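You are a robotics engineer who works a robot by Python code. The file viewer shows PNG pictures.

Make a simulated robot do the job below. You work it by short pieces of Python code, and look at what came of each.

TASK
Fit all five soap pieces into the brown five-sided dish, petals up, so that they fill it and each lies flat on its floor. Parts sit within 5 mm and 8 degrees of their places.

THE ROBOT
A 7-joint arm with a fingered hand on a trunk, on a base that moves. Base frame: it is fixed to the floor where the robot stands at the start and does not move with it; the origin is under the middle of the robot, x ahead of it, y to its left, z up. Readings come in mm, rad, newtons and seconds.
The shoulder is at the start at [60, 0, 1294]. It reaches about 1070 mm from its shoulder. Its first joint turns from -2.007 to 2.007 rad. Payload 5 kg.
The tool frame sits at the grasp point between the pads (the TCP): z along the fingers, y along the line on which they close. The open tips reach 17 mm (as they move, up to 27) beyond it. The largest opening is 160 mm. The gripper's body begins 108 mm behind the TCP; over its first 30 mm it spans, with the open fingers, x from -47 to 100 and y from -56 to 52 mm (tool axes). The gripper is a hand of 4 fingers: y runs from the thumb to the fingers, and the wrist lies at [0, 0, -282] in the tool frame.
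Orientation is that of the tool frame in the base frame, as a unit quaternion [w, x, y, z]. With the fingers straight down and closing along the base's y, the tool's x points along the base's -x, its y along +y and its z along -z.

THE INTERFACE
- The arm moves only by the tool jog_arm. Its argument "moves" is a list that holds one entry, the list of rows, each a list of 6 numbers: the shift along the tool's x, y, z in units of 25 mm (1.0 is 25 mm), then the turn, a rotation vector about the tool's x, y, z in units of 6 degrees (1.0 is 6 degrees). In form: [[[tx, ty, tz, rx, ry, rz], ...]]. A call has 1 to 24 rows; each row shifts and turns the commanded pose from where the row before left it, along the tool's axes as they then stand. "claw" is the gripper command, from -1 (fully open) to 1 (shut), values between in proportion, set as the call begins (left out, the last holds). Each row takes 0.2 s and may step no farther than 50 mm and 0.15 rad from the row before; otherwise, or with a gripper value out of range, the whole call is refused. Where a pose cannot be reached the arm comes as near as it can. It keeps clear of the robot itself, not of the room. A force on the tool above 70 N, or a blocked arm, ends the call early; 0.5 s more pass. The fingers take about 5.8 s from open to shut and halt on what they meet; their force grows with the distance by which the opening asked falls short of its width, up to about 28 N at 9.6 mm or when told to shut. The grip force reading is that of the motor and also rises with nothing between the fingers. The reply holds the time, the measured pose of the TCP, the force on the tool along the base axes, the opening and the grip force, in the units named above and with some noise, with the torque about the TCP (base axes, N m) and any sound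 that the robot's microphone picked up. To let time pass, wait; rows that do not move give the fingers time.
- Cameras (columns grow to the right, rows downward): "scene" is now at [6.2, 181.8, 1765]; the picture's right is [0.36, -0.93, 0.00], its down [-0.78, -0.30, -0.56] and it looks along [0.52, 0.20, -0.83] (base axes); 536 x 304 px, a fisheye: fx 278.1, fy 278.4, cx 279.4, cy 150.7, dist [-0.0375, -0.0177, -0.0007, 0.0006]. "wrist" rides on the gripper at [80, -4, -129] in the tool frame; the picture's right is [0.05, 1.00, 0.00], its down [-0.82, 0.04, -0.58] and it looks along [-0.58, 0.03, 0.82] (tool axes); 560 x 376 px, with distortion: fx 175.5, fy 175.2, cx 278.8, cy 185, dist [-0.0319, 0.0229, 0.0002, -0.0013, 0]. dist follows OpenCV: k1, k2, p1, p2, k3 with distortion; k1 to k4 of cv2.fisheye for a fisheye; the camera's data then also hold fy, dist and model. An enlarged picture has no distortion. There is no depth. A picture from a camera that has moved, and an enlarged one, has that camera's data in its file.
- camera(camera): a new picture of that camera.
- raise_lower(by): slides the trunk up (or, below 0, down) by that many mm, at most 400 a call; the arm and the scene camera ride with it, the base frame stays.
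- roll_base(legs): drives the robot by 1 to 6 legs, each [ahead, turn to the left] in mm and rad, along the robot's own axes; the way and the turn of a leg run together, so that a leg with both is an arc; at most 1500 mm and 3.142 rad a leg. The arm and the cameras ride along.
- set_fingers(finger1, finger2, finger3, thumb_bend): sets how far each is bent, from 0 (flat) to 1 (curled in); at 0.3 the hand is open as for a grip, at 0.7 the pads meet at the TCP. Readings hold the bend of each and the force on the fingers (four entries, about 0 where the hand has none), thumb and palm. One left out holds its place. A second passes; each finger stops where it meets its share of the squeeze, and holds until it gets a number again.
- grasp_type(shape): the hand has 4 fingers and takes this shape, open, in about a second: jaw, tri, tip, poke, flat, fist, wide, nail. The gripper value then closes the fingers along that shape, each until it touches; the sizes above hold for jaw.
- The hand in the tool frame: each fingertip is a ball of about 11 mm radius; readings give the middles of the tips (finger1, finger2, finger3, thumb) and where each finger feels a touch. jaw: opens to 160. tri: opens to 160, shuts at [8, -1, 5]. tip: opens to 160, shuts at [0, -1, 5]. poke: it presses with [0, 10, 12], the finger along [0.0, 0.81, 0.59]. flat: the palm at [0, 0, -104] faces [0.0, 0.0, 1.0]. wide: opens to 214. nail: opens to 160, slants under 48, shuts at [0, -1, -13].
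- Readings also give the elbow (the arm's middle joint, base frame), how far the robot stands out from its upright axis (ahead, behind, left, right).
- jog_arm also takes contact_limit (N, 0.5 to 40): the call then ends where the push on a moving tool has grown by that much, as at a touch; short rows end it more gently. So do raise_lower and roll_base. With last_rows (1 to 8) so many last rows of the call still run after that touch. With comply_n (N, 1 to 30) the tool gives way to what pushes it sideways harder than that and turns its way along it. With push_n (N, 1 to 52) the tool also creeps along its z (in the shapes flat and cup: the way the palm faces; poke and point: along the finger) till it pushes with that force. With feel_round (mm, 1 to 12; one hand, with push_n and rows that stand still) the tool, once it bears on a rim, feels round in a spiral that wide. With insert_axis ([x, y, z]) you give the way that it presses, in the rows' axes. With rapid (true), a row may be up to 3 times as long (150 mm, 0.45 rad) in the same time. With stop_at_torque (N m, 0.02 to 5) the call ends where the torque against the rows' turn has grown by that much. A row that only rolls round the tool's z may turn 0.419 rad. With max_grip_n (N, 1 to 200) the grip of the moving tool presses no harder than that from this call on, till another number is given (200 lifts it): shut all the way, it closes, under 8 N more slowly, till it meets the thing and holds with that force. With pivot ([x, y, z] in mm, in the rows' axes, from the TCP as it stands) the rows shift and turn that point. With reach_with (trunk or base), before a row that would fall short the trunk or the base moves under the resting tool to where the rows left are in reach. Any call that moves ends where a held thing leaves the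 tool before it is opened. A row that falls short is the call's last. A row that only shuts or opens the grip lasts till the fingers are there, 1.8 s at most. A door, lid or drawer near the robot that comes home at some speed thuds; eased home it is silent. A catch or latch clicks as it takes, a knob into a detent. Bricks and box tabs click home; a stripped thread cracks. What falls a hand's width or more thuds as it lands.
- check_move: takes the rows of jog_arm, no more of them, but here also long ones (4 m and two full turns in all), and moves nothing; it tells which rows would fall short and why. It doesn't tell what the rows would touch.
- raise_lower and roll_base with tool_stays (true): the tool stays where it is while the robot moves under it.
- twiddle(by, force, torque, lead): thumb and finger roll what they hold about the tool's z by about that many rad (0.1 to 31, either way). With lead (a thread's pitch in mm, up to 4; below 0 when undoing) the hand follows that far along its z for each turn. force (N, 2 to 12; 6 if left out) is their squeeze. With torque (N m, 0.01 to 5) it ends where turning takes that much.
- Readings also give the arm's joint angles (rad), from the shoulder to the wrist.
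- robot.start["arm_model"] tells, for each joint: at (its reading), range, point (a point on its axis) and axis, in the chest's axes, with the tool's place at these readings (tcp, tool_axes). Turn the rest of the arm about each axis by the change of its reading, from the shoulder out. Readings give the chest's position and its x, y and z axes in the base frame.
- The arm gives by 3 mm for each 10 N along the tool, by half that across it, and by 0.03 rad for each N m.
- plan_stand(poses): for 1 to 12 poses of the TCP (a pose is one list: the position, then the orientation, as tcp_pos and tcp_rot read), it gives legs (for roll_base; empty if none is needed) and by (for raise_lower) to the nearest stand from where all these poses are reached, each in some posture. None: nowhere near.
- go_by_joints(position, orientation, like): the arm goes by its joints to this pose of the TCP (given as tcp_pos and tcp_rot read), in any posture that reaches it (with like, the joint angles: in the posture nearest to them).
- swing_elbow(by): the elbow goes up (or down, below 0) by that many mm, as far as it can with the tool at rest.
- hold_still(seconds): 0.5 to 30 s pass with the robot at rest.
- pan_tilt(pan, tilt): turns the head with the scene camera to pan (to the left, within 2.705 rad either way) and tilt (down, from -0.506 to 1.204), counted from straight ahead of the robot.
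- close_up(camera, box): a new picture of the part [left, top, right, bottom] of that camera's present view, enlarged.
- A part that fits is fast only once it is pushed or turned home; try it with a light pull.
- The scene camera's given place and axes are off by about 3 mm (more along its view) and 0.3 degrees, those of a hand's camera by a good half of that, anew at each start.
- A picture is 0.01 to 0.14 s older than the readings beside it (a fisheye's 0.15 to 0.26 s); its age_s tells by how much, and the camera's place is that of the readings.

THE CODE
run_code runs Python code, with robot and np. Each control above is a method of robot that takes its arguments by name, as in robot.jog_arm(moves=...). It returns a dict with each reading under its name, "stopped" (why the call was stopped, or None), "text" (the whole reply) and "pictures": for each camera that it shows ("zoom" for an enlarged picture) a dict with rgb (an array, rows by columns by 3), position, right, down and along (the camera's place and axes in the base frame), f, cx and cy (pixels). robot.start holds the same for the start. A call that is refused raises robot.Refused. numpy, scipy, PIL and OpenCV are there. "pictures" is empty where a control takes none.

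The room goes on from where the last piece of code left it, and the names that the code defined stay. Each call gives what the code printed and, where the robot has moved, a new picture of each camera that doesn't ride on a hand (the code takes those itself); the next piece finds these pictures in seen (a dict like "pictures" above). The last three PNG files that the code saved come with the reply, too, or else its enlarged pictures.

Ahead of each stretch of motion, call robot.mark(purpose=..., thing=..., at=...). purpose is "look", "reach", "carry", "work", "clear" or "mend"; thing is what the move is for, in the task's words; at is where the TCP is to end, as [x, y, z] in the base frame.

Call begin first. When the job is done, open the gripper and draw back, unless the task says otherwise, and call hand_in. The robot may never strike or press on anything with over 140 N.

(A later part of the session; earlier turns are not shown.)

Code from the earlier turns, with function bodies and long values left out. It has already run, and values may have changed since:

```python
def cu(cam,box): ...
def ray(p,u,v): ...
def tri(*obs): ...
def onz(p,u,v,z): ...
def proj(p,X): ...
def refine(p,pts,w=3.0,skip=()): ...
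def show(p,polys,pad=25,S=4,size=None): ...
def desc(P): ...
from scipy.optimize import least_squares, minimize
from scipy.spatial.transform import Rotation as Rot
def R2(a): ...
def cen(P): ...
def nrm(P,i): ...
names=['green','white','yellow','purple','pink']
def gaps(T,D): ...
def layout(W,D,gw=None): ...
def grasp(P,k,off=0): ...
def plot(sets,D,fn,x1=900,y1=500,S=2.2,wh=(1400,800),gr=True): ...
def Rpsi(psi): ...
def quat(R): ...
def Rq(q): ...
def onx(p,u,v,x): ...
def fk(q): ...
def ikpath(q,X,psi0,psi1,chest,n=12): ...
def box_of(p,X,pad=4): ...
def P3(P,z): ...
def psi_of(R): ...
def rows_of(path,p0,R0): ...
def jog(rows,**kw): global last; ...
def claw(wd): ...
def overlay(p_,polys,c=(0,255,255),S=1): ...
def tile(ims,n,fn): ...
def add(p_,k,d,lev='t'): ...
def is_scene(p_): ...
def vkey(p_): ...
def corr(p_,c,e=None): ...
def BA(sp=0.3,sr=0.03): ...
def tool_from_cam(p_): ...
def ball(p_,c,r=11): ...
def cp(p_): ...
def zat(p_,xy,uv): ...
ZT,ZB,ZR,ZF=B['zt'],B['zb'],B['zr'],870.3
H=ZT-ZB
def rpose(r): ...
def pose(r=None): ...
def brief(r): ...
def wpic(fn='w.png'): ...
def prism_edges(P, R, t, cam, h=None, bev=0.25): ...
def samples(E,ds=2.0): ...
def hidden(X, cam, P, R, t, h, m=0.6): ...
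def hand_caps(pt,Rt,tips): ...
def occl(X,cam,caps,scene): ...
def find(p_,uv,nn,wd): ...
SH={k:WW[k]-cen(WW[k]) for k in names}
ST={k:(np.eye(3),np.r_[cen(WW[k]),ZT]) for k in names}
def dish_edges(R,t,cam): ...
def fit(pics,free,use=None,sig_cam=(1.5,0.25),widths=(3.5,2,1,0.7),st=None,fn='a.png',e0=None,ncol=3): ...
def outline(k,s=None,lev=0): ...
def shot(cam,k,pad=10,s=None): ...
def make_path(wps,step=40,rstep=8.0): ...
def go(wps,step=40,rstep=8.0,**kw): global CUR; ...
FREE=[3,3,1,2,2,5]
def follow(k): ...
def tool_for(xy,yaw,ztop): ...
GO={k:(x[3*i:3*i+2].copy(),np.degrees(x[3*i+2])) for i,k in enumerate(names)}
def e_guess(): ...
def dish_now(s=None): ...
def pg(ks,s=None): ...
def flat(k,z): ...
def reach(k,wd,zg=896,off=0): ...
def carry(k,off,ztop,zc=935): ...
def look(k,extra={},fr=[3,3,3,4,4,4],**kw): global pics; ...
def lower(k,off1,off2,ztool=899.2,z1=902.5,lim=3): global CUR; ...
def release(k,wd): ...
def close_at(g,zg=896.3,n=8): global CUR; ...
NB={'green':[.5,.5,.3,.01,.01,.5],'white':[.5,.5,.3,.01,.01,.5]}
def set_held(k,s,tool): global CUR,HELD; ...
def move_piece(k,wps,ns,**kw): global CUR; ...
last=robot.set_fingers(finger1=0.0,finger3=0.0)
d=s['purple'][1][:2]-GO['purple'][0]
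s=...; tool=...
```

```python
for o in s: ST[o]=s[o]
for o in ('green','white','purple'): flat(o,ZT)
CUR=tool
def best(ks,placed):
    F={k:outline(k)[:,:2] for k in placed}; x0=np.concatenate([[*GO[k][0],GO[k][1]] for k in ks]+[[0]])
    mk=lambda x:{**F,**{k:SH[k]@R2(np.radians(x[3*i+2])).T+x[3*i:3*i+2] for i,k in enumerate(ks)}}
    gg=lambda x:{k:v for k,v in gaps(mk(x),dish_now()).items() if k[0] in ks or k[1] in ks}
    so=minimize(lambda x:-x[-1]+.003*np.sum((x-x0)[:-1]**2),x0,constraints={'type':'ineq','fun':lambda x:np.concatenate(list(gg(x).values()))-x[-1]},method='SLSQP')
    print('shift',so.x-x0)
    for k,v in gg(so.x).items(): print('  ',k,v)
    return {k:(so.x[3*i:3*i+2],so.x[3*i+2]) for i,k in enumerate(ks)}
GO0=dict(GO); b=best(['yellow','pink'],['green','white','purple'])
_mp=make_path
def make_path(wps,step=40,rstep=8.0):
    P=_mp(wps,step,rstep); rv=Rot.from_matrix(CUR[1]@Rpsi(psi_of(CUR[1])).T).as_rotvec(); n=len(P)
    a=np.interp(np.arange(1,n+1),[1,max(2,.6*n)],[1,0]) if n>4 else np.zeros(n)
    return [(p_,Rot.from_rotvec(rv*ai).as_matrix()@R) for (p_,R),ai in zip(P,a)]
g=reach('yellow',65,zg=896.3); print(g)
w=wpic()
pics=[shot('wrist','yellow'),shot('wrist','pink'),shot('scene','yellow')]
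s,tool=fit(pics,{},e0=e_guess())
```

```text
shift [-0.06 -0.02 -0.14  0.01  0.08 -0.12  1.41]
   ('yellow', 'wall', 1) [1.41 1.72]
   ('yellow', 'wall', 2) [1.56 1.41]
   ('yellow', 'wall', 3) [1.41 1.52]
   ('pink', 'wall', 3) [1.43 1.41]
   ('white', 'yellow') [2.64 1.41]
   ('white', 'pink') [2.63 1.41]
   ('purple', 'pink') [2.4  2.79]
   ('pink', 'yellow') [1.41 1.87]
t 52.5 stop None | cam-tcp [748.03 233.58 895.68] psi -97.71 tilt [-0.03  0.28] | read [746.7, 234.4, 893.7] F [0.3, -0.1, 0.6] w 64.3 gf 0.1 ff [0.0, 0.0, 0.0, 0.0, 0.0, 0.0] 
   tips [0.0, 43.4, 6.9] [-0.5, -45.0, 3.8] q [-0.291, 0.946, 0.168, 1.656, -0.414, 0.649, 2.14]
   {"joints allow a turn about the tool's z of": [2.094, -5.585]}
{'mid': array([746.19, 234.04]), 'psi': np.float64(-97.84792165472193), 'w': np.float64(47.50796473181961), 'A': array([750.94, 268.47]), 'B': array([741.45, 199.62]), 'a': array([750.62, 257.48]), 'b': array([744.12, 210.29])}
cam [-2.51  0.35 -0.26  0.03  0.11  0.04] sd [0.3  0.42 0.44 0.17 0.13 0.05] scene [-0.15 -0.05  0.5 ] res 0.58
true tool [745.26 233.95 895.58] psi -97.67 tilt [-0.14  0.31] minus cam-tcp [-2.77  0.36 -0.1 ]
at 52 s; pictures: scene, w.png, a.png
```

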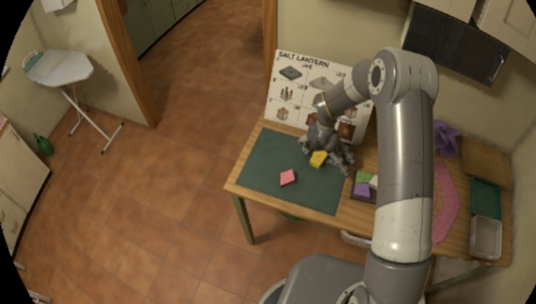

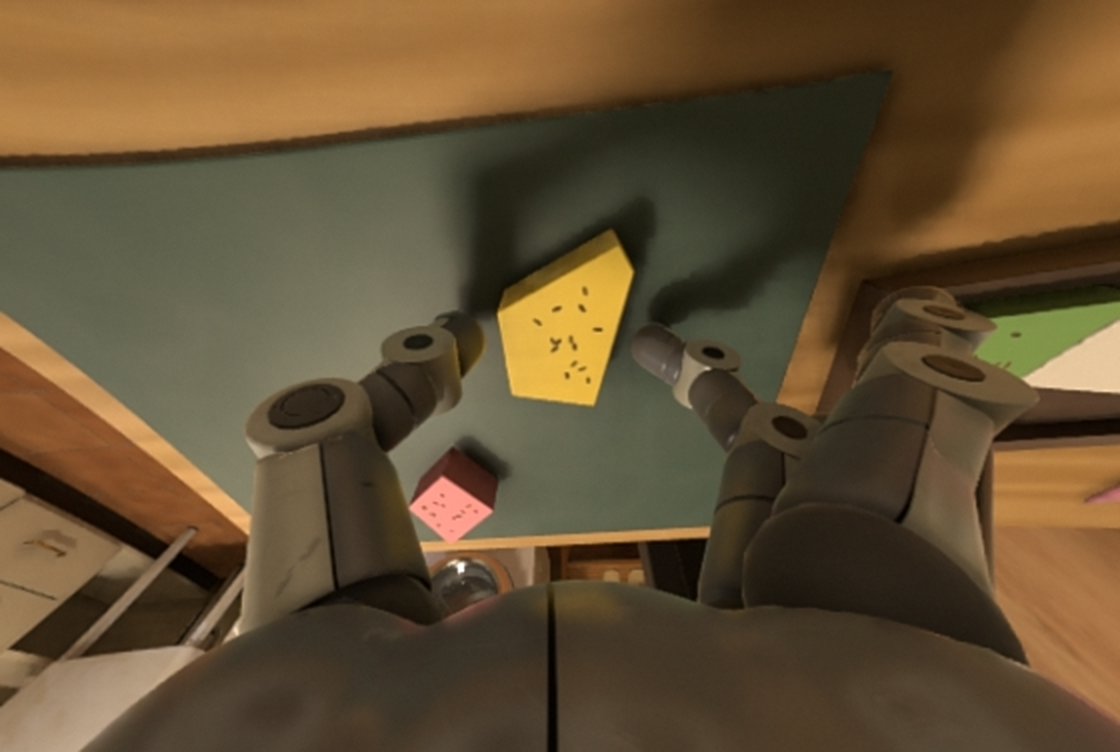

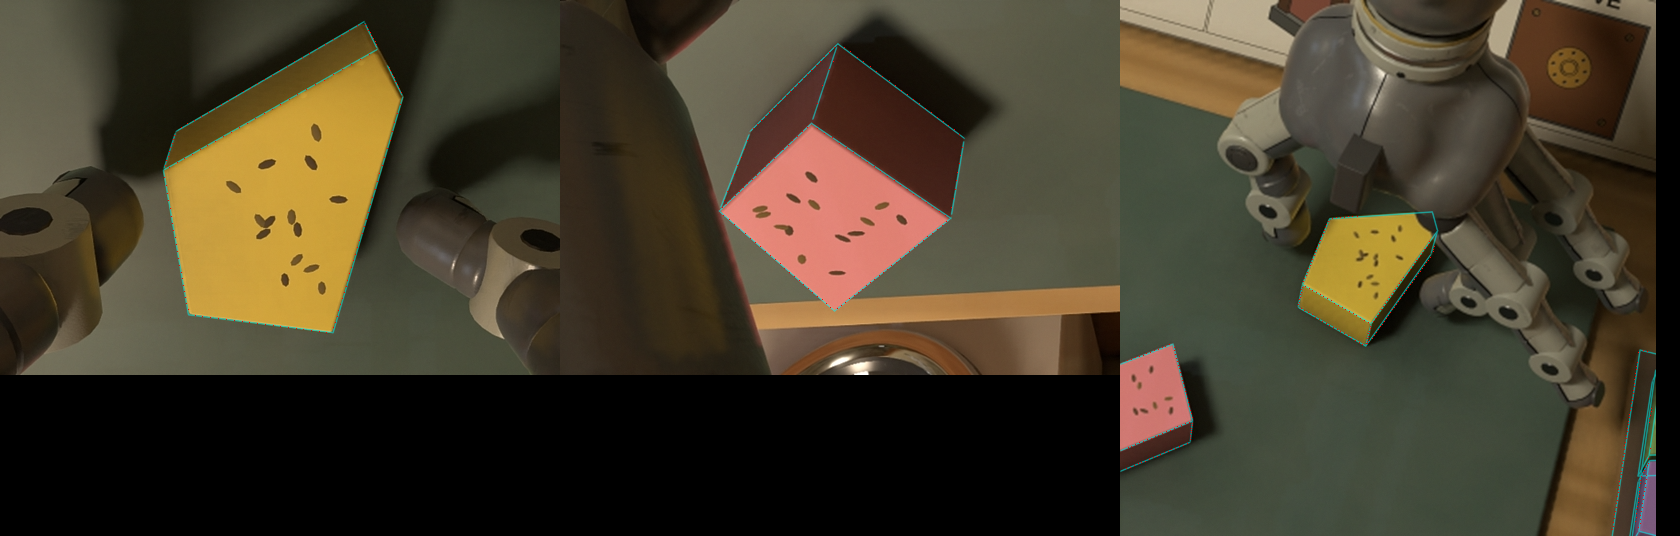

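```python
CUR=tool
def close_at(g,zg=896.3,n=8):
    global CUR
    t=(np.r_[g['mid'],zg],Rpsi(g['psi'])); jog(rows_of([t],*CUR)+[[0]*6]*5,claw=claw(g['w']-12),max_grip_n=n); CUR=t
close_at(g); print(last['fingertips'])
pics=[shot('wrist','yellow'),shot('wrist','pink'),shot('scene','yellow')]
s,tool=fit(pics,{'yellow':FREE},e0=e_guess(),fn='b.png'); set_held('yellow',s,tool)
NB['purple']=[.5,.5,.3,.01,.01,.5]
if min(last['finger forces'][1],last['finger forces'][4])>5:
    carry('yellow',[-2.5,-1],ZT+H+5,zc=938)
    s,tool=look('yellow',NB); pg(['green','white','yellow'],s); print(last['fingertips'])
```

```text
t 54.1 stop None | cam-tcp [748.41 234.53 896.16] psi -97.72 tilt [ 0.23 -0.16] | read [748.9, 234.3, 896.3] F [-1.3, 0.0, -0.8] w 44.4 gf 7.7 ff [0.1, 7.2, 0.1, 0.0, 7.2, 0.0] 
   tips [0.4, 32.0, 6.5] [-0.3, -35.1, 3.3] q [-0.3, 0.942, 0.161, 1.653, -0.419, 0.656, 2.145]
   {'mean force': [0.31, 0.15, -0.08], 'touch': [None, [-0.1, 22.2, 5.6], None, [1.5, -24.9, 6.2]], "joints allow a turn about the tool's z of": [2.094, -5.585]}
[[30.5, 102.8, -0.3], [0.4, 32.0, 6.5], [-29.7, 102.5, 0.4], [-0.3, -35.1, 3.3]]
cam [-1.52 -0.86  0.99  0.08  0.18 -0.01] sd [0.52 0.55 0.56 0.19 0.16 0.11] scene [-0.13 -0.02  0.48] res 0.54
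yellow d [ 0.66 -0.23  0.21 -0.62 -0.3  -0.16] sd [0.25 0.21 0.38 0.55 0.4  0.26] top [747.67 231.03 895.03] yaw -0.16 tilt [-0.3   0.62]
true tool [746.48 233.87 897.41] psi -97.73 tilt [ 0.05 -0.08] minus cam-tcp [-1.93 -0.67  1.25]
in hand [1.55 2.65 2.39] tilt [-0.32 -0.51]
[684.89 -55.02 924.86 -79.01]
t 57.2 stop None | cam-tcp [685.24 -54.11 924.97] psi -79.42 tilt [0.29 0.14] | read [685.4, -54.7, 925.2] F [-1.1, -0.3, -1.4] w 44.4 gf 8.0 ff [0.0, 7.2, 0.0, 0.0, 7.0, 0.1] 
   tips [0.4, 32.0, 6.5] [-0.3, -35.1, 3.3] q [0.332, 0.74, 0.244, 2.047, -0.545, 0.461, 1.518]
   {'touch': [None, [0.6, 24.7, 6.5], None, [1.0, -24.8, 5.6]], "joints allow a turn about the tool's z of": [3.142, -4.887]}
cam [-0.51  0.26  0.39  0.11  0.19 -0.04] sd [0.5  0.49 0.32 0.15 0.17 0.11] scene [ 0.29 -0.07 -0.32] res 0.61
yellow d [-0.77  1.24  1.08  1.58 -1.   -0.57] sd [0.17 0.18 0.31 0.56 0.48 0.24] top [686.14 -56.09 923.54] yaw 17.97 tilt [-1.42 -1.14]
green d [ 0.16  0.07  0.02 -0.   -0.    0.02] sd [0.15 0.14 0.21 0.01 0.01 0.19] top [721.92  48.14 894.84] yaw 99.66 tilt [-0.  0.]
white d [ 0.06 -0.16 -0.04  0.   -0.   -0.01] sd [0.15 0.16 0.23 0.01 0.01 0.2 ] top [726.36 -17.59 894.78] yaw 46.87 tilt [-0. -0.]
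purple d [-0.05 -0.01  0.1  -0.   -0.    0.18] sd [0.14 0.15 0.2  0.01 0.01 0.24] top [669.69  41.76 894.92] yaw -129.08 tilt [-0.  0.]
true tool [684.28 -53.53 925.59] psi -79.46 tilt [0.09 0.25] minus cam-tcp [-0.96  0.58  0.62]
   ('white', 'wall', 0) [0.08 1.58]
   ('white', 'wall', 1) [1.75 2.58]
   ('yellow', 'wall', 1) [3.68 4.07]
   ('yellow', 'wall', 2) [2.18 2.58]
   ('yellow', 'wall', 3) [-1.32 -0.9 ]
   ('green', 'wall', 0) [0.37 0.49]
   ('green', 'wall', 4) [0.34 0.8 ]
   ('white', 'yellow') [3.93 3.12]
   ('white', 'green') [2.53 1.26]
[[29.8, 95.0, 4.0], [0.4, 32.0, 6.5], [-29.8, 94.8, 5.4], [-0.3, -35.1, 3.3]]
at 57 s; pictures: scene, b.png, a.png
```

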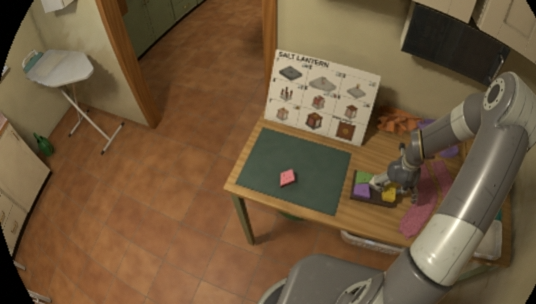

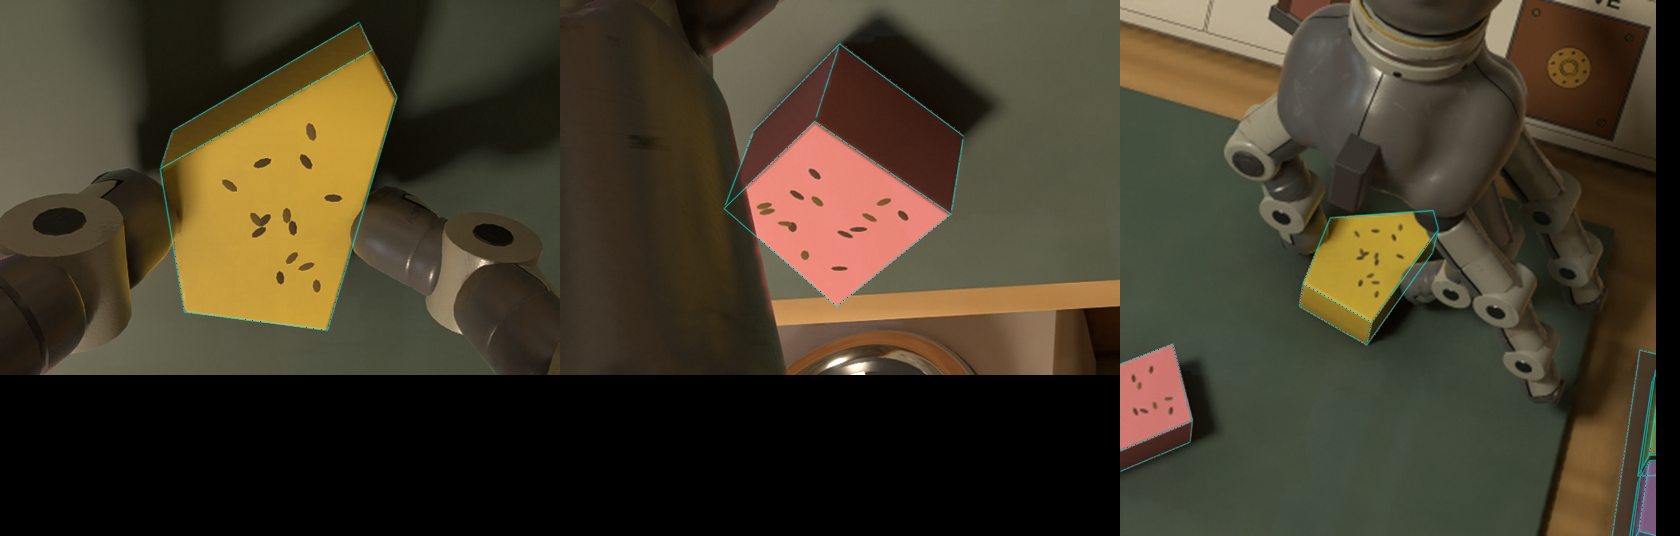

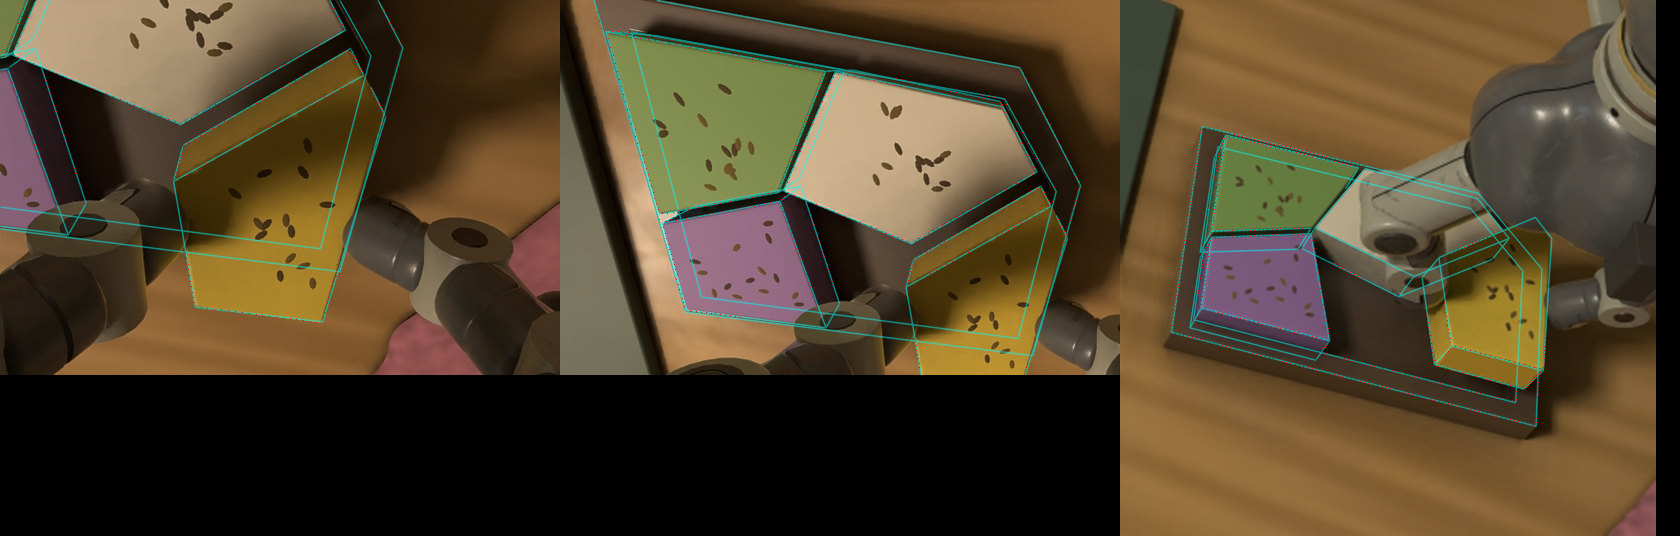

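```python
set_held('yellow',s,tool); GO['yellow']=b['yellow']
move_piece('yellow',[([-1.8,-0.5],914),([0.1,0.1],907.3)],[2,2],contact_limit=3)
s,tool=look('yellow',NB); pg(['white','yellow'],s); print(GO['yellow'])
```

```text
in hand [1.36 2.86 2.03] tilt [-1.46  0.63]
end tips [array([ 734.89, -141.3 ,  905.62]), array([693.97, -85.1 , 903.18]), array([ 676.33, -152.47,  905.74]), array([680.56, -19.31, 905.66])]
t 58.3 stop None | cam-tcp [687.52 -53.65 907.32] psi -78.67 tilt [-1.35 -1.  ] | read [689.0, -54.7, 907.4] F [-0.3, 0.5, -1.9] w 44.4 gf 8.1 ff [0.0, 7.2, 0.0, 0.0, 7.0, 0.0] 
   tips [0.4, 32.0, 6.5] [-0.3, -35.1, 3.3] q [0.291, 0.789, 0.216, 2.004, -0.562, 0.485, 1.522]
   {'touch': [None, [1.0, 23.5, 5.9], None, [1.2, -25.2, 5.9]], "joints allow a turn about the tool's z of": [3.142, -4.887]}
cam [0.65 0.35 2.07 0.01 0.3  0.1 ] sd [0.45 0.45 0.31 0.14 0.16 0.11] scene [ 0.3  -0.03 -0.33] res 0.62
yellow d [-0.17  0.29  0.34 -0.92  0.44  0.24] sd [0.16 0.16 0.29 0.57 0.47 0.26] top [689.29 -55.95 907.64] yaw 18.66 tilt [0.44 0.92]
green d [ 0.05 -0.04 -0.11 -0.   -0.    0.02] sd [0.15 0.15 0.2  0.01 0.01 0.18] top [721.97  48.1  894.73] yaw 99.69 tilt [-0.  0.]
white d [ 0.19 -0.18  0.12 -0.   -0.    0.21] sd [0.17 0.17 0.24 0.01 0.01 0.21] top [726.55 -17.77 894.91] yaw 47.08 tilt [-0.  0.]
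purple d [-0.01 -0.04  0.04 -0.   -0.    0.04] sd [0.14 0.15 0.19 0.01 0.01 0.26] top [669.69  41.73 894.96] yaw -129.04 tilt [-0.  0.]
true tool [687.55 -53.42 909.81] psi -78.57 tilt [-1.65 -0.99] minus cam-tcp [0.03 0.24 2.49]
   ('white', 'wall', 0) [-0.   1.3]
   ('white', 'wall', 1) [1.47 2.22]
   ('yellow', 'wall', 1) [1.71 1.97]
   ('yellow', 'wall', 2) [1.76 1.32]
   ('yellow', 'wall', 3) [1.26 1.2 ]
   ('white', 'yellow') [2.77 1.49]
(array([689.36, -56.34]), np.float64(18.4229894583608))
at 58 s; pictures: scene, a.png
```

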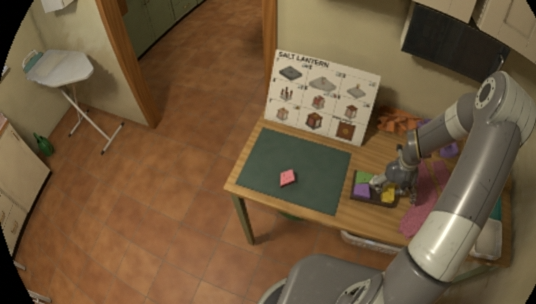

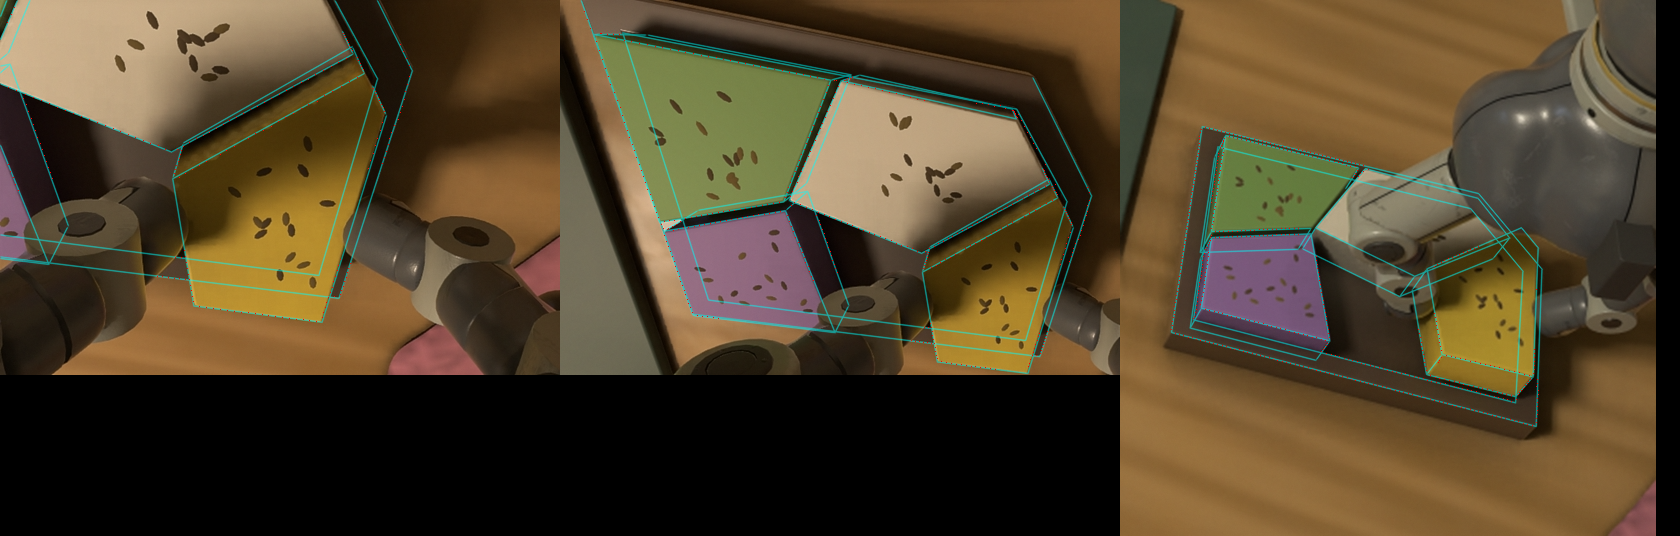

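```python
set_held('yellow',s,tool)
move_piece('yellow',[([0.1,0.2],902),([-0.4,-0.7],897.5)],[2,2],contact_limit=3)
s,tool=look('yellow',NB); pg(['white','yellow'],s); print(s['yellow'][1][:2]-GO['yellow'][0])
```

```text
in hand [1.27 2.8  2.16] tilt [-1.2  -0.17]
end tips [array([ 734.78, -141.96,  894.78]), array([693.67, -85.86, 893.09]), array([ 676.26, -153.33,  894.63]), array([680.04, -20.17, 896.51])]
t 59.6 stop None | cam-tcp [687.86 -55.27 898.66] psi -79.08 tilt [-0.87 -0.21] | read [689.7, -54.9, 897.5] F [0.2, -0.6, -1.0] w 44.4 gf 7.6 ff [0.0, 7.2, 0.1, 0.0, 7.0, 0.0] 
   tips [0.4, 32.0, 6.5] [-0.3, -35.1, 3.3] q [0.302, 0.812, 0.215, 2.002, -0.552, 0.449, 1.525]
   {'touch': [None, [0.8, 24.0, 6.1], None, [1.3, -25.7, 5.9]], "joints allow a turn about the tool's z of": [3.142, -4.887]}
cam [0.05 0.9  0.59 0.11 0.17 0.03] sd [0.42 0.43 0.3  0.13 0.16 0.1 ] scene [ 0.27 -0.29 -0.35] res 0.61
yellow d [ 0.67  0.56 -0.97 -0.98  1.41 -0.17] sd [0.17 0.16 0.32 0.65 0.54 0.26] top [689.63 -56.49 896.53] yaw 18.24 tilt [1.41 0.98]
green d [-0.01 -0.04 -0.02 -0.   -0.   -0.04] sd [0.15 0.15 0.19 0.01 0.01 0.18] top [721.96  48.07 894.71] yaw 99.65 tilt [-0.  0.]
white d [-0.09 -0.05  0.13 -0.   -0.   -0.04] sd [0.15 0.16 0.22 0.01 0.01 0.2 ] top [726.46 -17.82 895.03] yaw 47.04 tilt [-0.  0.]
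purple d [-0.02 -0.07 -0.   -0.   -0.    0.01] sd [0.14 0.15 0.18 0.01 0.01 0.25] top [669.67  41.66 894.96] yaw -129.03 tilt [-0.  0.]
true tool [687.55 -54.17 899.45] psi -79.05 tilt [-1.03 -0.11] minus cam-tcp [-0.31  1.1   0.79]
   ('white', 'wall', 0) [0.08 1.41]
   ('white', 'wall', 1) [1.51 2.27]
   ('yellow', 'wall', 1) [1.2  1.54]
   ('yellow', 'wall', 2) [0.94 1.01]
   ('yellow', 'wall', 3) [1.03 1.26]
   ('white', 'yellow') [2.98 2.06]
[ 0.27 -0.14]
at 60 s; pictures: scene, a.png
```

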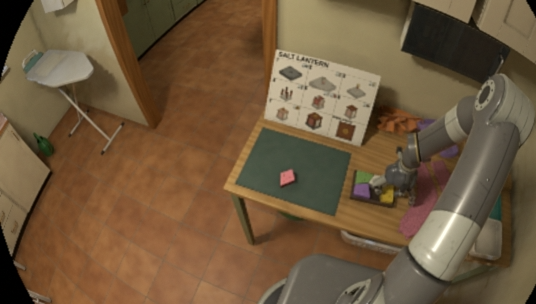

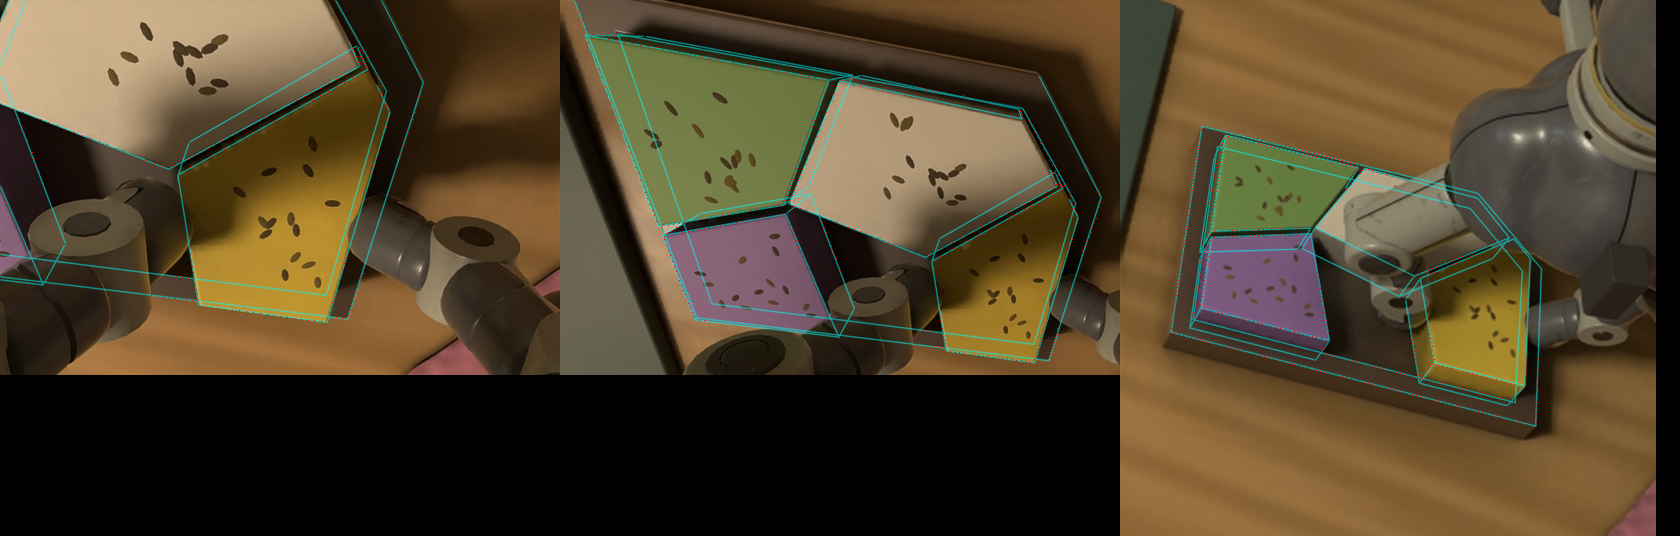

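```python
set_held('yellow',s,tool); release('yellow',55)
s,tool=look('yellow',NB,fn='b.png'); pg(['white','yellow'],s)
for o in s: ST[o]=s[o]
CUR=tool
if abs(ST['yellow'][1][2]-ZT)<1.2:
    flat('yellow',ZT); NB['yellow']=NB['green']
    g=reach('pink',61,zg=896.5); print(g)
    w=wpic(None)
    pics=[shot('wrist','pink'),shot('scene','pink'),shot('scene','dish')]
    s,tool=fit(pics,NB,e0=e_guess())
```

```text
in hand [1.65 2.67 2.89] tilt [ 0.54 -0.78]
t 60.9 stop None | cam-tcp [688.14 -55.14 898.01] psi -79.07 tilt [-0.92 -0.16] | read [689.0, -56.5, 898.5] F [0.0, -0.2, -0.9] w 54.4 gf 0.0 ff [0.0, 0.1, 0.0, 0.0, 0.0, 0.0] 
   tips [0.3, 37.7, 6.2] [1.0, -40.1, 4.0] q [0.302, 0.813, 0.215, 2.0, -0.552, 0.449, 1.524]
   {'mean force': [-0.04, 0.14, -0.34], "joints allow a turn about the tool's z of": [3.142, -4.887]}
cam [-0.18  0.18  0.66  0.09  0.15 -0.01] sd [0.41 0.41 0.29 0.13 0.15 0.1 ] scene [ 0.47 -0.21 -0.64] res 0.61
yellow d [ 0.21 -0.28  0.17 -0.24  0.13  0.22] sd [0.15 0.14 0.27 0.59 0.47 0.25] top [689.84 -56.77 894.99] yaw 18.47 tilt [0.13 0.24]
green d [-0.16  0.04  0.07 -0.   -0.   -0.07] sd [0.14 0.15 0.19 0.01 0.01 0.19] top [721.81  48.11 894.78] yaw 99.59 tilt [-0.  0.]
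white d [-0.22  0.12 -0.   -0.   -0.   -0.08] sd [0.13 0.15 0.21 0.01 0.01 0.2 ] top [726.24 -17.7  895.03] yaw 46.96 tilt [-0.  0.]
purple d [-0.09  0.1   0.08 -0.   -0.   -0.03] sd [0.14 0.15 0.18 0.01 0.01 0.26] top [669.57  41.75 895.03] yaw -129.06 tilt [-0.  0.]
true tool [687.63 -54.76 898.85] psi -79.08 tilt [-1.07 -0.07] minus cam-tcp [-0.51  0.39  0.84]
   ('white', 'wall', 0) [0.25 1.66]
   ('white', 'wall', 1) [1.76 2.55]
   ('yellow', 'wall', 1) [0.76 1.06]
   ('yellow', 'wall', 2) [1.04 0.83]
   ('yellow', 'wall', 3) [1.81 1.9 ]
   ('white', 'yellow') [2.44 1.24]
t 65.6 stop None | cam-tcp [625.34 315.31 895.61] psi 45.17 tilt [ 0.44 -0.15] | read [627.3, 313.7, 894.1] F [-0.2, -0.3, 0.9] w 60.3 gf 0.1 ff [0.0, 0.0, 0.1, 0.1, 0.0, 0.1] 
   tips [-0.3, 42.1, 5.5] [-0.2, -43.4, 3.9] q [-0.176, 0.969, 0.595, 1.881, -1.145, 0.703, 0.442]
   {"joints allow a turn about the tool's z of": [4.363, -3.491]}
{'mid': array([625.92, 314.84]), 'psi': np.float64(45.02536764271303), 'w': np.float64(43.52997816335029), 'A': array([602.76, 291.66]), 'B': array([649.08, 338.02]), 'a': array([610.46, 299.52]), 'b': array([641.23, 330.31])}
cam [-0.71 -3.17 -0.17 -0.14  0.1  -0.07] sd [0.56 0.54 0.53 0.21 0.22 0.17] scene [ 0.16  0.03 -0.34] res 0.54
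green d [ 0.18  0.    0.04 -0.   -0.    0.12] sd [0.23 0.18 0.28 0.01 0.01 0.27] top [721.99  48.11 894.83] yaw 99.70 tilt [-0.  0.]
white d [0.06 0.02 0.02 0.   0.   0.02] sd [0.22 0.21 0.28 0.01 0.01 0.33] top [726.3  -17.68 895.05] yaw 46.98 tilt [-0.  0.]
purple d [ 0.1  -0.15  0.05 -0.   -0.   -0.1 ] sd [0.21 0.18 0.28 0.01 0.01 0.31] top [669.67  41.6  895.08] yaw -129.16 tilt [-0.  0.]
yellow d [-0.02 -0.19  0.01 -0.   -0.    0.14] sd [0.27 0.19 0.28 0.01 0.01 0.39] top [689.82 -56.96 894.83] yaw 18.61 tilt [-0.  0.]
true tool [624.33 311.76 895.46] psi 45.10 tilt [ 0.34 -0.29] minus cam-tcp [-1.   -3.56 -0.15]
at 66 s; pictures: scene, b.png, a.png
```

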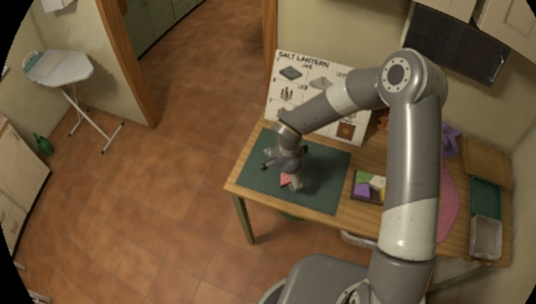

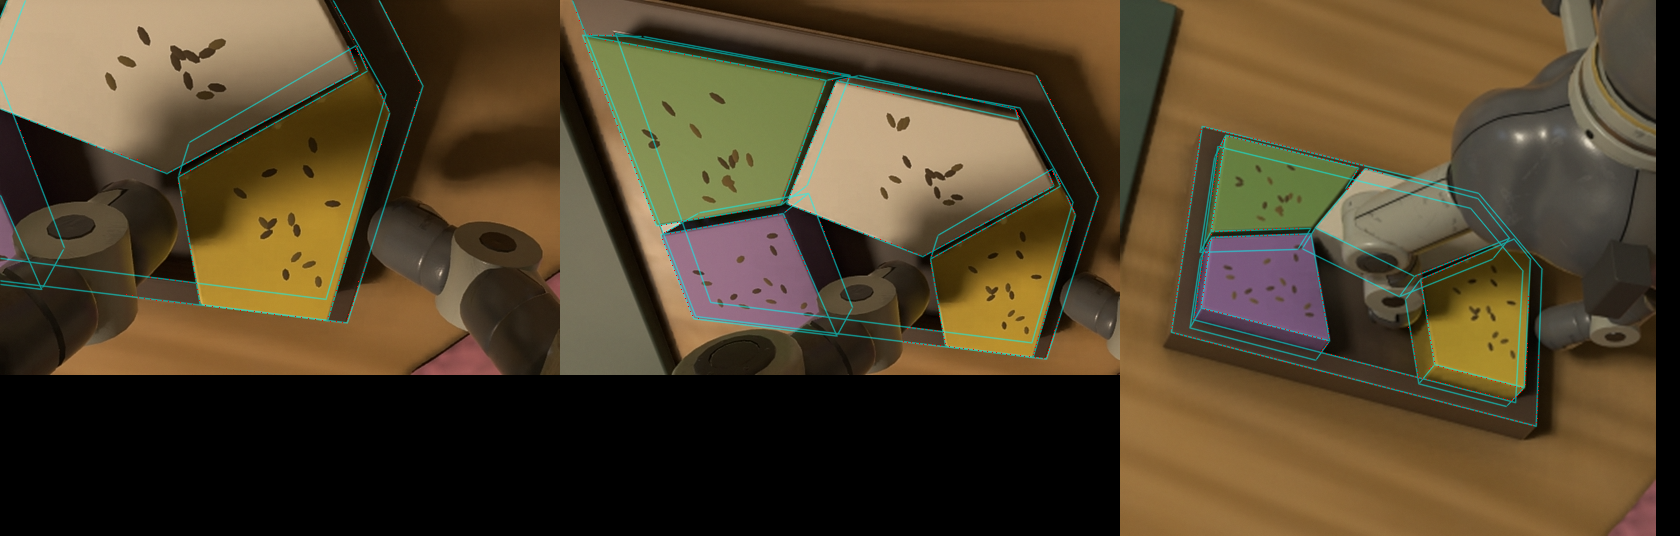

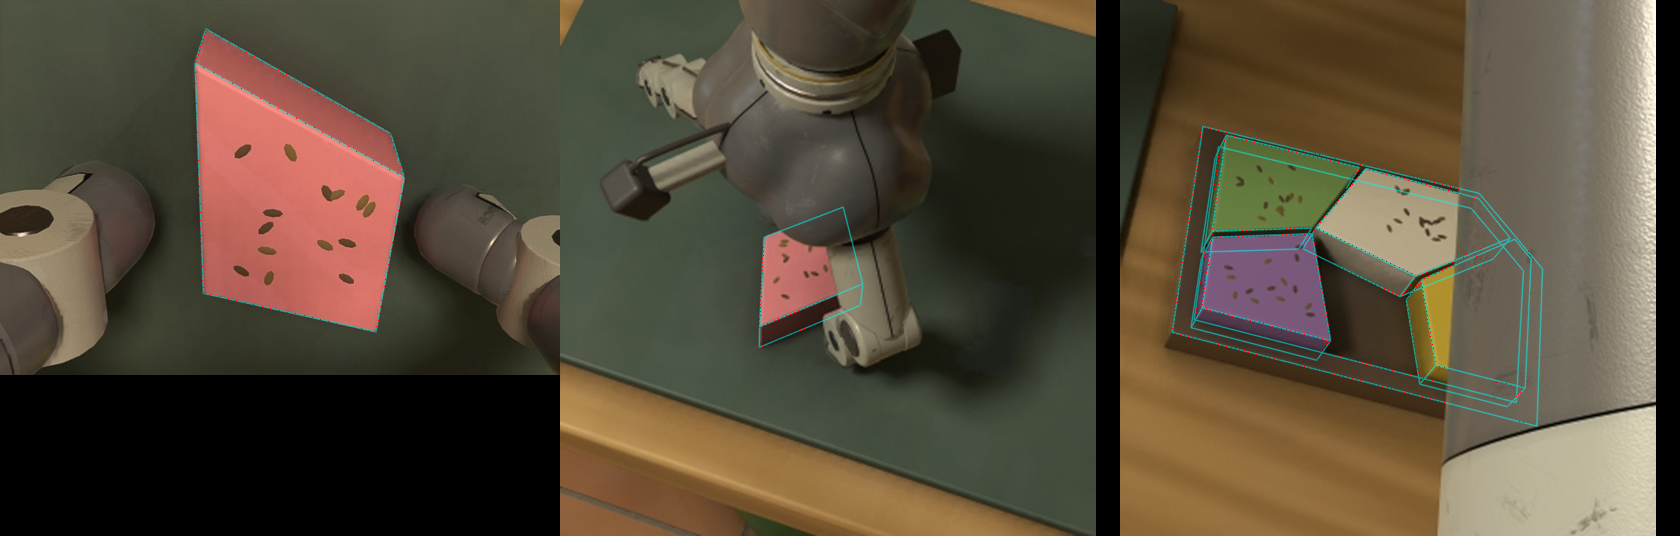

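```python
for o in s: ST[o]=s[o]
CUR=tool; GO['pink']=best(['pink'],['green','white','purple','yellow'])['pink']
close_at(g,zg=896.9)
pics=[shot('wrist','pink'),shot('scene','pink'),shot('wrist','dish',5)]
s,tool=fit(pics,{'pink':FREE},e0=e_guess(),fn='b.png'); set_held('pink',s,tool)
if min(last['finger forces'][1],last['finger forces'][4])>5 and HELD[1][2]<3.6:
    carry('pink',[-2.5,-0.8],ZT+H+5,zc=938)
    s,tool=look('pink',NB); pg(names,s); print(last['fingertips'])
```

```text
shift [ 0.07  0.8  -0.15  1.54]
   ('pink', 'wall', 3) [1.54 1.54]
   ('white', 'pink') [2.65 1.54]
   ('purple', 'pink') [1.54 2.05]
   ('pink', 'yellow') [2.91 3.21]
t 67.3 stop None | cam-tcp [626.2  317.79 896.68] psi 45.16 tilt [-0.24  0.07] | read [627.4, 317.0, 895.3] F [-1.1, 0.5, 0.2] w 40.0 gf 8.1 ff [0.1, 7.3, 0.0, 0.0, 7.2, 0.0] 
   tips [0.4, 30.5, 6.0] [0.4, -33.5, 4.6] q [-0.169, 0.977, 0.606, 1.868, -1.131, 0.717, 0.415]
   {'mean force': [0.29, -0.06, 0.01], 'touch': [None, [0.4, 22.5, 6.2], None, [0.4, -21.0, 3.6]], "joints allow a turn about the tool's z of": [4.363, -3.491]}
cam [-0.62 -1.85 -0.1  -0.16  0.02 -0.12] sd [0.85 0.81 0.83 0.15 0.21 0.13] scene [0.15 0.27 0.11] res 0.43
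pink d [-0.34  0.93  0.04 -0.27 -0.32  0.04] sd [0.67 0.62 0.66 0.46 0.69 0.29] top [624.83 315.17 894.86] yaw 3.37 tilt [-0.32  0.27]
true tool [625.42 315.45 896.7 ] psi 45.04 tilt [-0.26 -0.09] minus cam-tcp [-0.78 -2.34  0.03]
in hand [ 0.21 -0.61  1.85] tilt [ 0.54 -0.28]
[673.92  -7.97 924.31 -72.14]
t 71.9 stop None | cam-tcp [676.37  -4.48 923.81] psi -71.79 tilt [-0.04  0.27] | read [676.5, -5.7, 923.5] F [-0.4, -0.2, -0.3] w 40.0 gf 8.0 ff [0.1, 7.2, 0.1, 0.0, 7.2, 0.1] 
   tips [0.4, 30.5, 6.0] [0.4, -33.5, 4.6] q [0.241, 0.733, 0.257, 2.08, -0.571, 0.443, 1.524]
   {'touch': [None, [-0.3, 22.0, 5.8], None, [-0.4, -22.5, 4.4]], "joints allow a turn about the tool's z of": [3.142, -4.887]}
cam [-0.28 -1.12  0.33  0.06  0.27 -0.14] sd [0.5  0.47 0.22 0.13 0.17 0.08] scene [ 0.37 -0.52 -0.58] res 0.62
pink d [ 1.51  2.59  0.92  0.63 -0.96  0.16] sd [0.13 0.18 0.21 0.49 0.37 0.23] top [675.45  -4.74 923.39] yaw -113.64 tilt [-0.53 -0.19]
green d [-0.3  -0.25  0.   -0.    0.   -0.07] sd [0.14 0.14 0.22 0.01 0.01 0.21] top [721.69  47.86 894.83] yaw 99.63 tilt [-0.  0.]
white d [-0.1  -0.01  0.06 -0.    0.   -0.12] sd [0.13 0.17 0.25 0.01 0.01 0.19] top [726.2  -17.69 895.11] yaw 46.86 tilt [-0.  0.]
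purple d [-0.23  0.11 -0.   -0.   -0.    0.06] sd [0.13 0.15 0.2  0.01 0.01 0.26] top [669.44  41.71 895.08] yaw -129.10 tilt [-0.  0.]
yellow d [-0.22 -0.14 -0.09 -0.    0.    0.05] sd [0.16 0.17 0.24 0.01 0.01 0.26] top [689.6  -57.1  894.74] yaw 18.66 tilt [-0.  0.]
true tool [675.42  -5.29 924.46] psi -71.94 tilt [-0.3   0.33] minus cam-tcp [-0.95 -0.8   0.65]
   ('white', 'wall', 0) [0.25 1.76]
   ('white', 'wall', 1) [1.8  2.64]
   ('yellow', 'wall', 1) [0.81 1.07]
   ('yellow', 'wall', 2) [0.93 0.5 ]
   ('yellow', 'wall', 3) [1.68 1.63]
   ('green', 'wall', 0) [0.61 0.76]
   ('green', 'wall', 4) [0.58 1.07]
   ('purple', 'wall', 4) [0.61 0.84]
   ('purple', 'wall', 3) [0.17 0.15]
   ('pink', 'wall', 3) [1.   0.87]
   ('white', 'yellow') [2.79 1.31]
   ('white', 'pink') [3.84 2.49]
   ('white', 'green') [2.33 1.07]
   ('green', 'purple') [3.21 2.95]
   ('purple', 'pink') [-0.27  0.14]
   ('pink', 'yellow') [4.93 5.31]
[[29.6, 95.0, 4.1], [0.4, 30.5, 6.0], [-30.2, 97.3, 3.9], [0.4, -33.5, 4.6]]
at 72 s; pictures: scene, b.png, a.png
```

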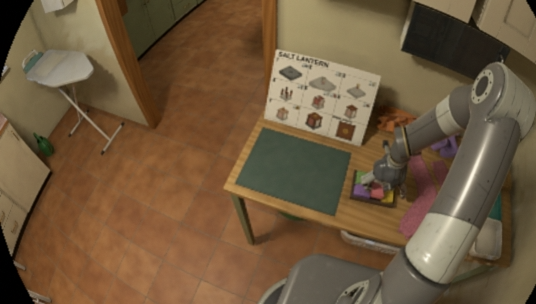

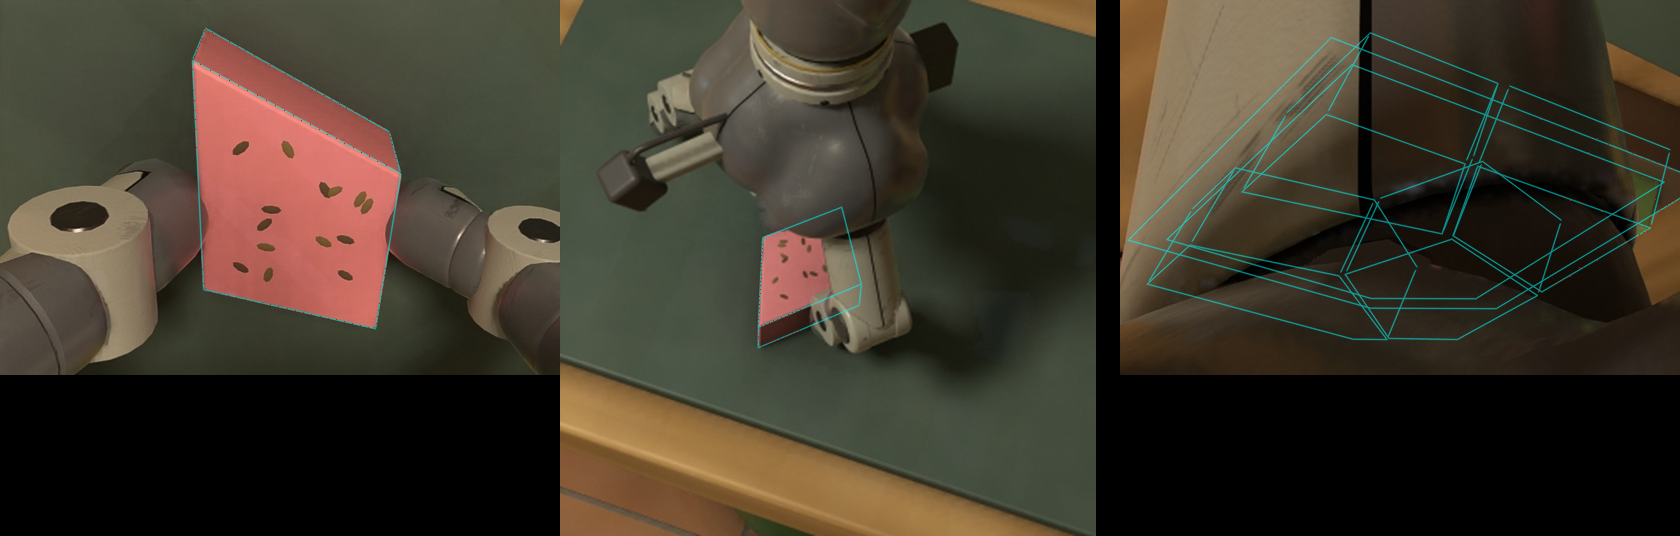

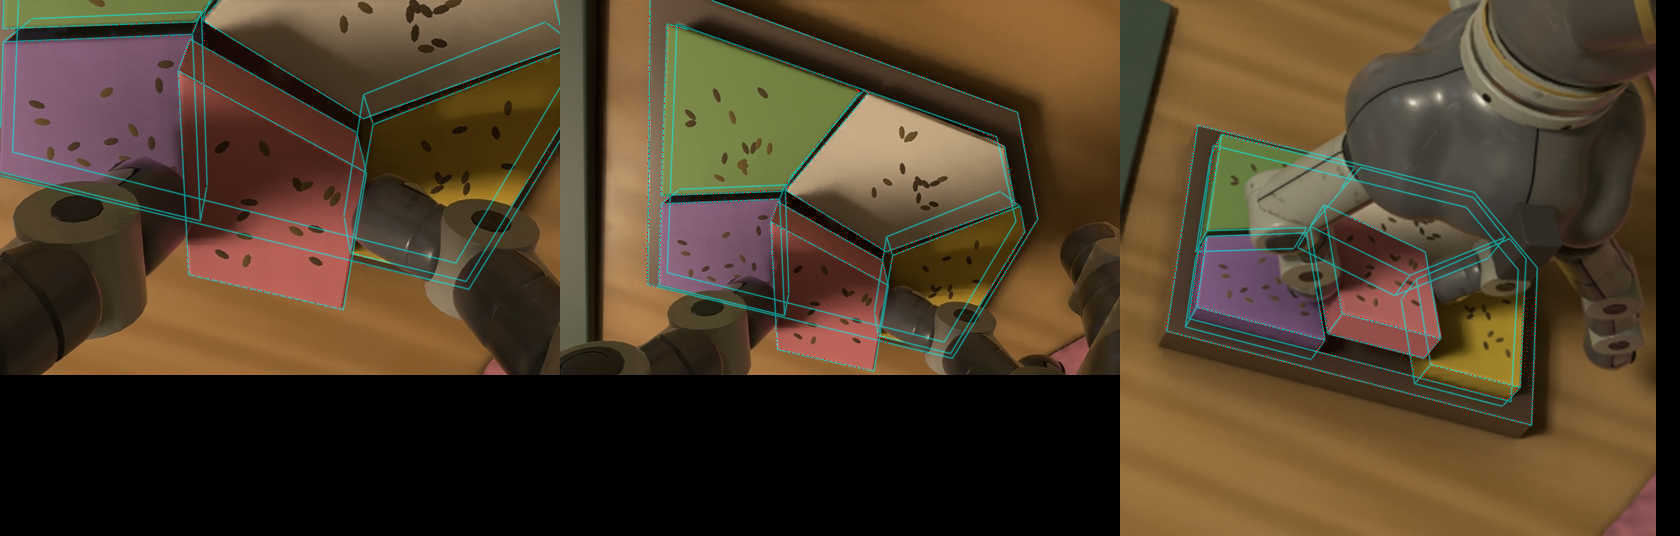

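```python
set_held('pink',s,tool)
move_piece('pink',[([-1,-1.1],921),([-1,-1.0],915),([0,-0.4],910.8)],[1,2,2],contact_limit=2.5)
s,tool=look('pink',NB); 
def pgk(k,s):
    for q,v in gaps({o:outline(o,s,-H)[:,:2] for o in names},dish_now(s)).items():
        if k in q: print('  ',q,v)
pgk('pink',s)
```

```text
in hand [ 0.2  -0.5   1.08] tilt [-0.75 -0.39]
end tips [array([733.72, -88.76, 906.75]), array([686.08, -36.35, 905.67]), array([ 677.53, -109.33,  907.72]), array([666.43,  24.54, 907.5 ])]
t 73.2 stop None | cam-tcp [676.7   -7.78 910.66] psi -72.35 tilt [-0.53  0.08] | read [677.3, -8.1, 911.2] F [-0.6, 0.0, -1.2] w 40.0 gf 8.3 ff [0.0, 7.2, 0.0, 0.1, 7.2, 0.1] 
   tips [0.4, 30.5, 6.0] [0.4, -33.5, 4.6] q [0.229, 0.763, 0.237, 2.063, -0.571, 0.433, 1.534]
   {'touch': [None, [-0.4, 21.6, 6.5], None, [0.1, -22.5, 4.2]], "joints allow a turn about the tool's z of": [3.142, -4.887]}
cam [-0.38  0.06  1.49 -0.02  0.13 -0.08] sd [0.47 0.47 0.22 0.14 0.17 0.08] scene [ 0.38 -0.2  -0.55] res 0.60
pink d [-0.99 -0.09 -0.39 -0.12 -0.16 -0.48] sd [0.12 0.19 0.2  0.56 0.45 0.22] top [675.45  -7.02 910.41] yaw -114.28 tilt [-0.16  0.12]
green d [ 0.03  0.    0.   -0.   -0.   -0.06] sd [0.14 0.14 0.21 0.01 0.01 0.22] top [721.72  47.87 894.83] yaw 99.57 tilt [-0.  0.]
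white d [ 0.    0.02  0.01 -0.    0.   -0.04] sd [0.13 0.17 0.24 0.01 0.01 0.19] top [726.2  -17.67 895.11] yaw 46.82 tilt [-0.  0.]
purple d [-0.02  0.09 -0.06 -0.    0.   -0.08] sd [0.13 0.15 0.2  0.01 0.01 0.26] top [669.42  41.8  895.01] yaw -129.19 tilt [-0.  0.]
yellow d [-0.11 -0.01 -0.01 -0.    0.    0.13] sd [0.16 0.18 0.23 0.01 0.01 0.29] top [689.5  -57.11 894.72] yaw 18.78 tilt [0. 0.]
true tool [675.98  -7.64 912.34] psi -72.43 tilt [-0.66  0.06] minus cam-tcp [-0.72  0.13  1.68]
   ('pink', 'wall', 3) [0.33 0.71]
   ('white', 'pink') [3.17 2.34]
   ('purple', 'pink') [1.87 2.82]
   ('pink', 'yellow') [3.06 2.85]
at 73 s; pictures: scene, a.png
```

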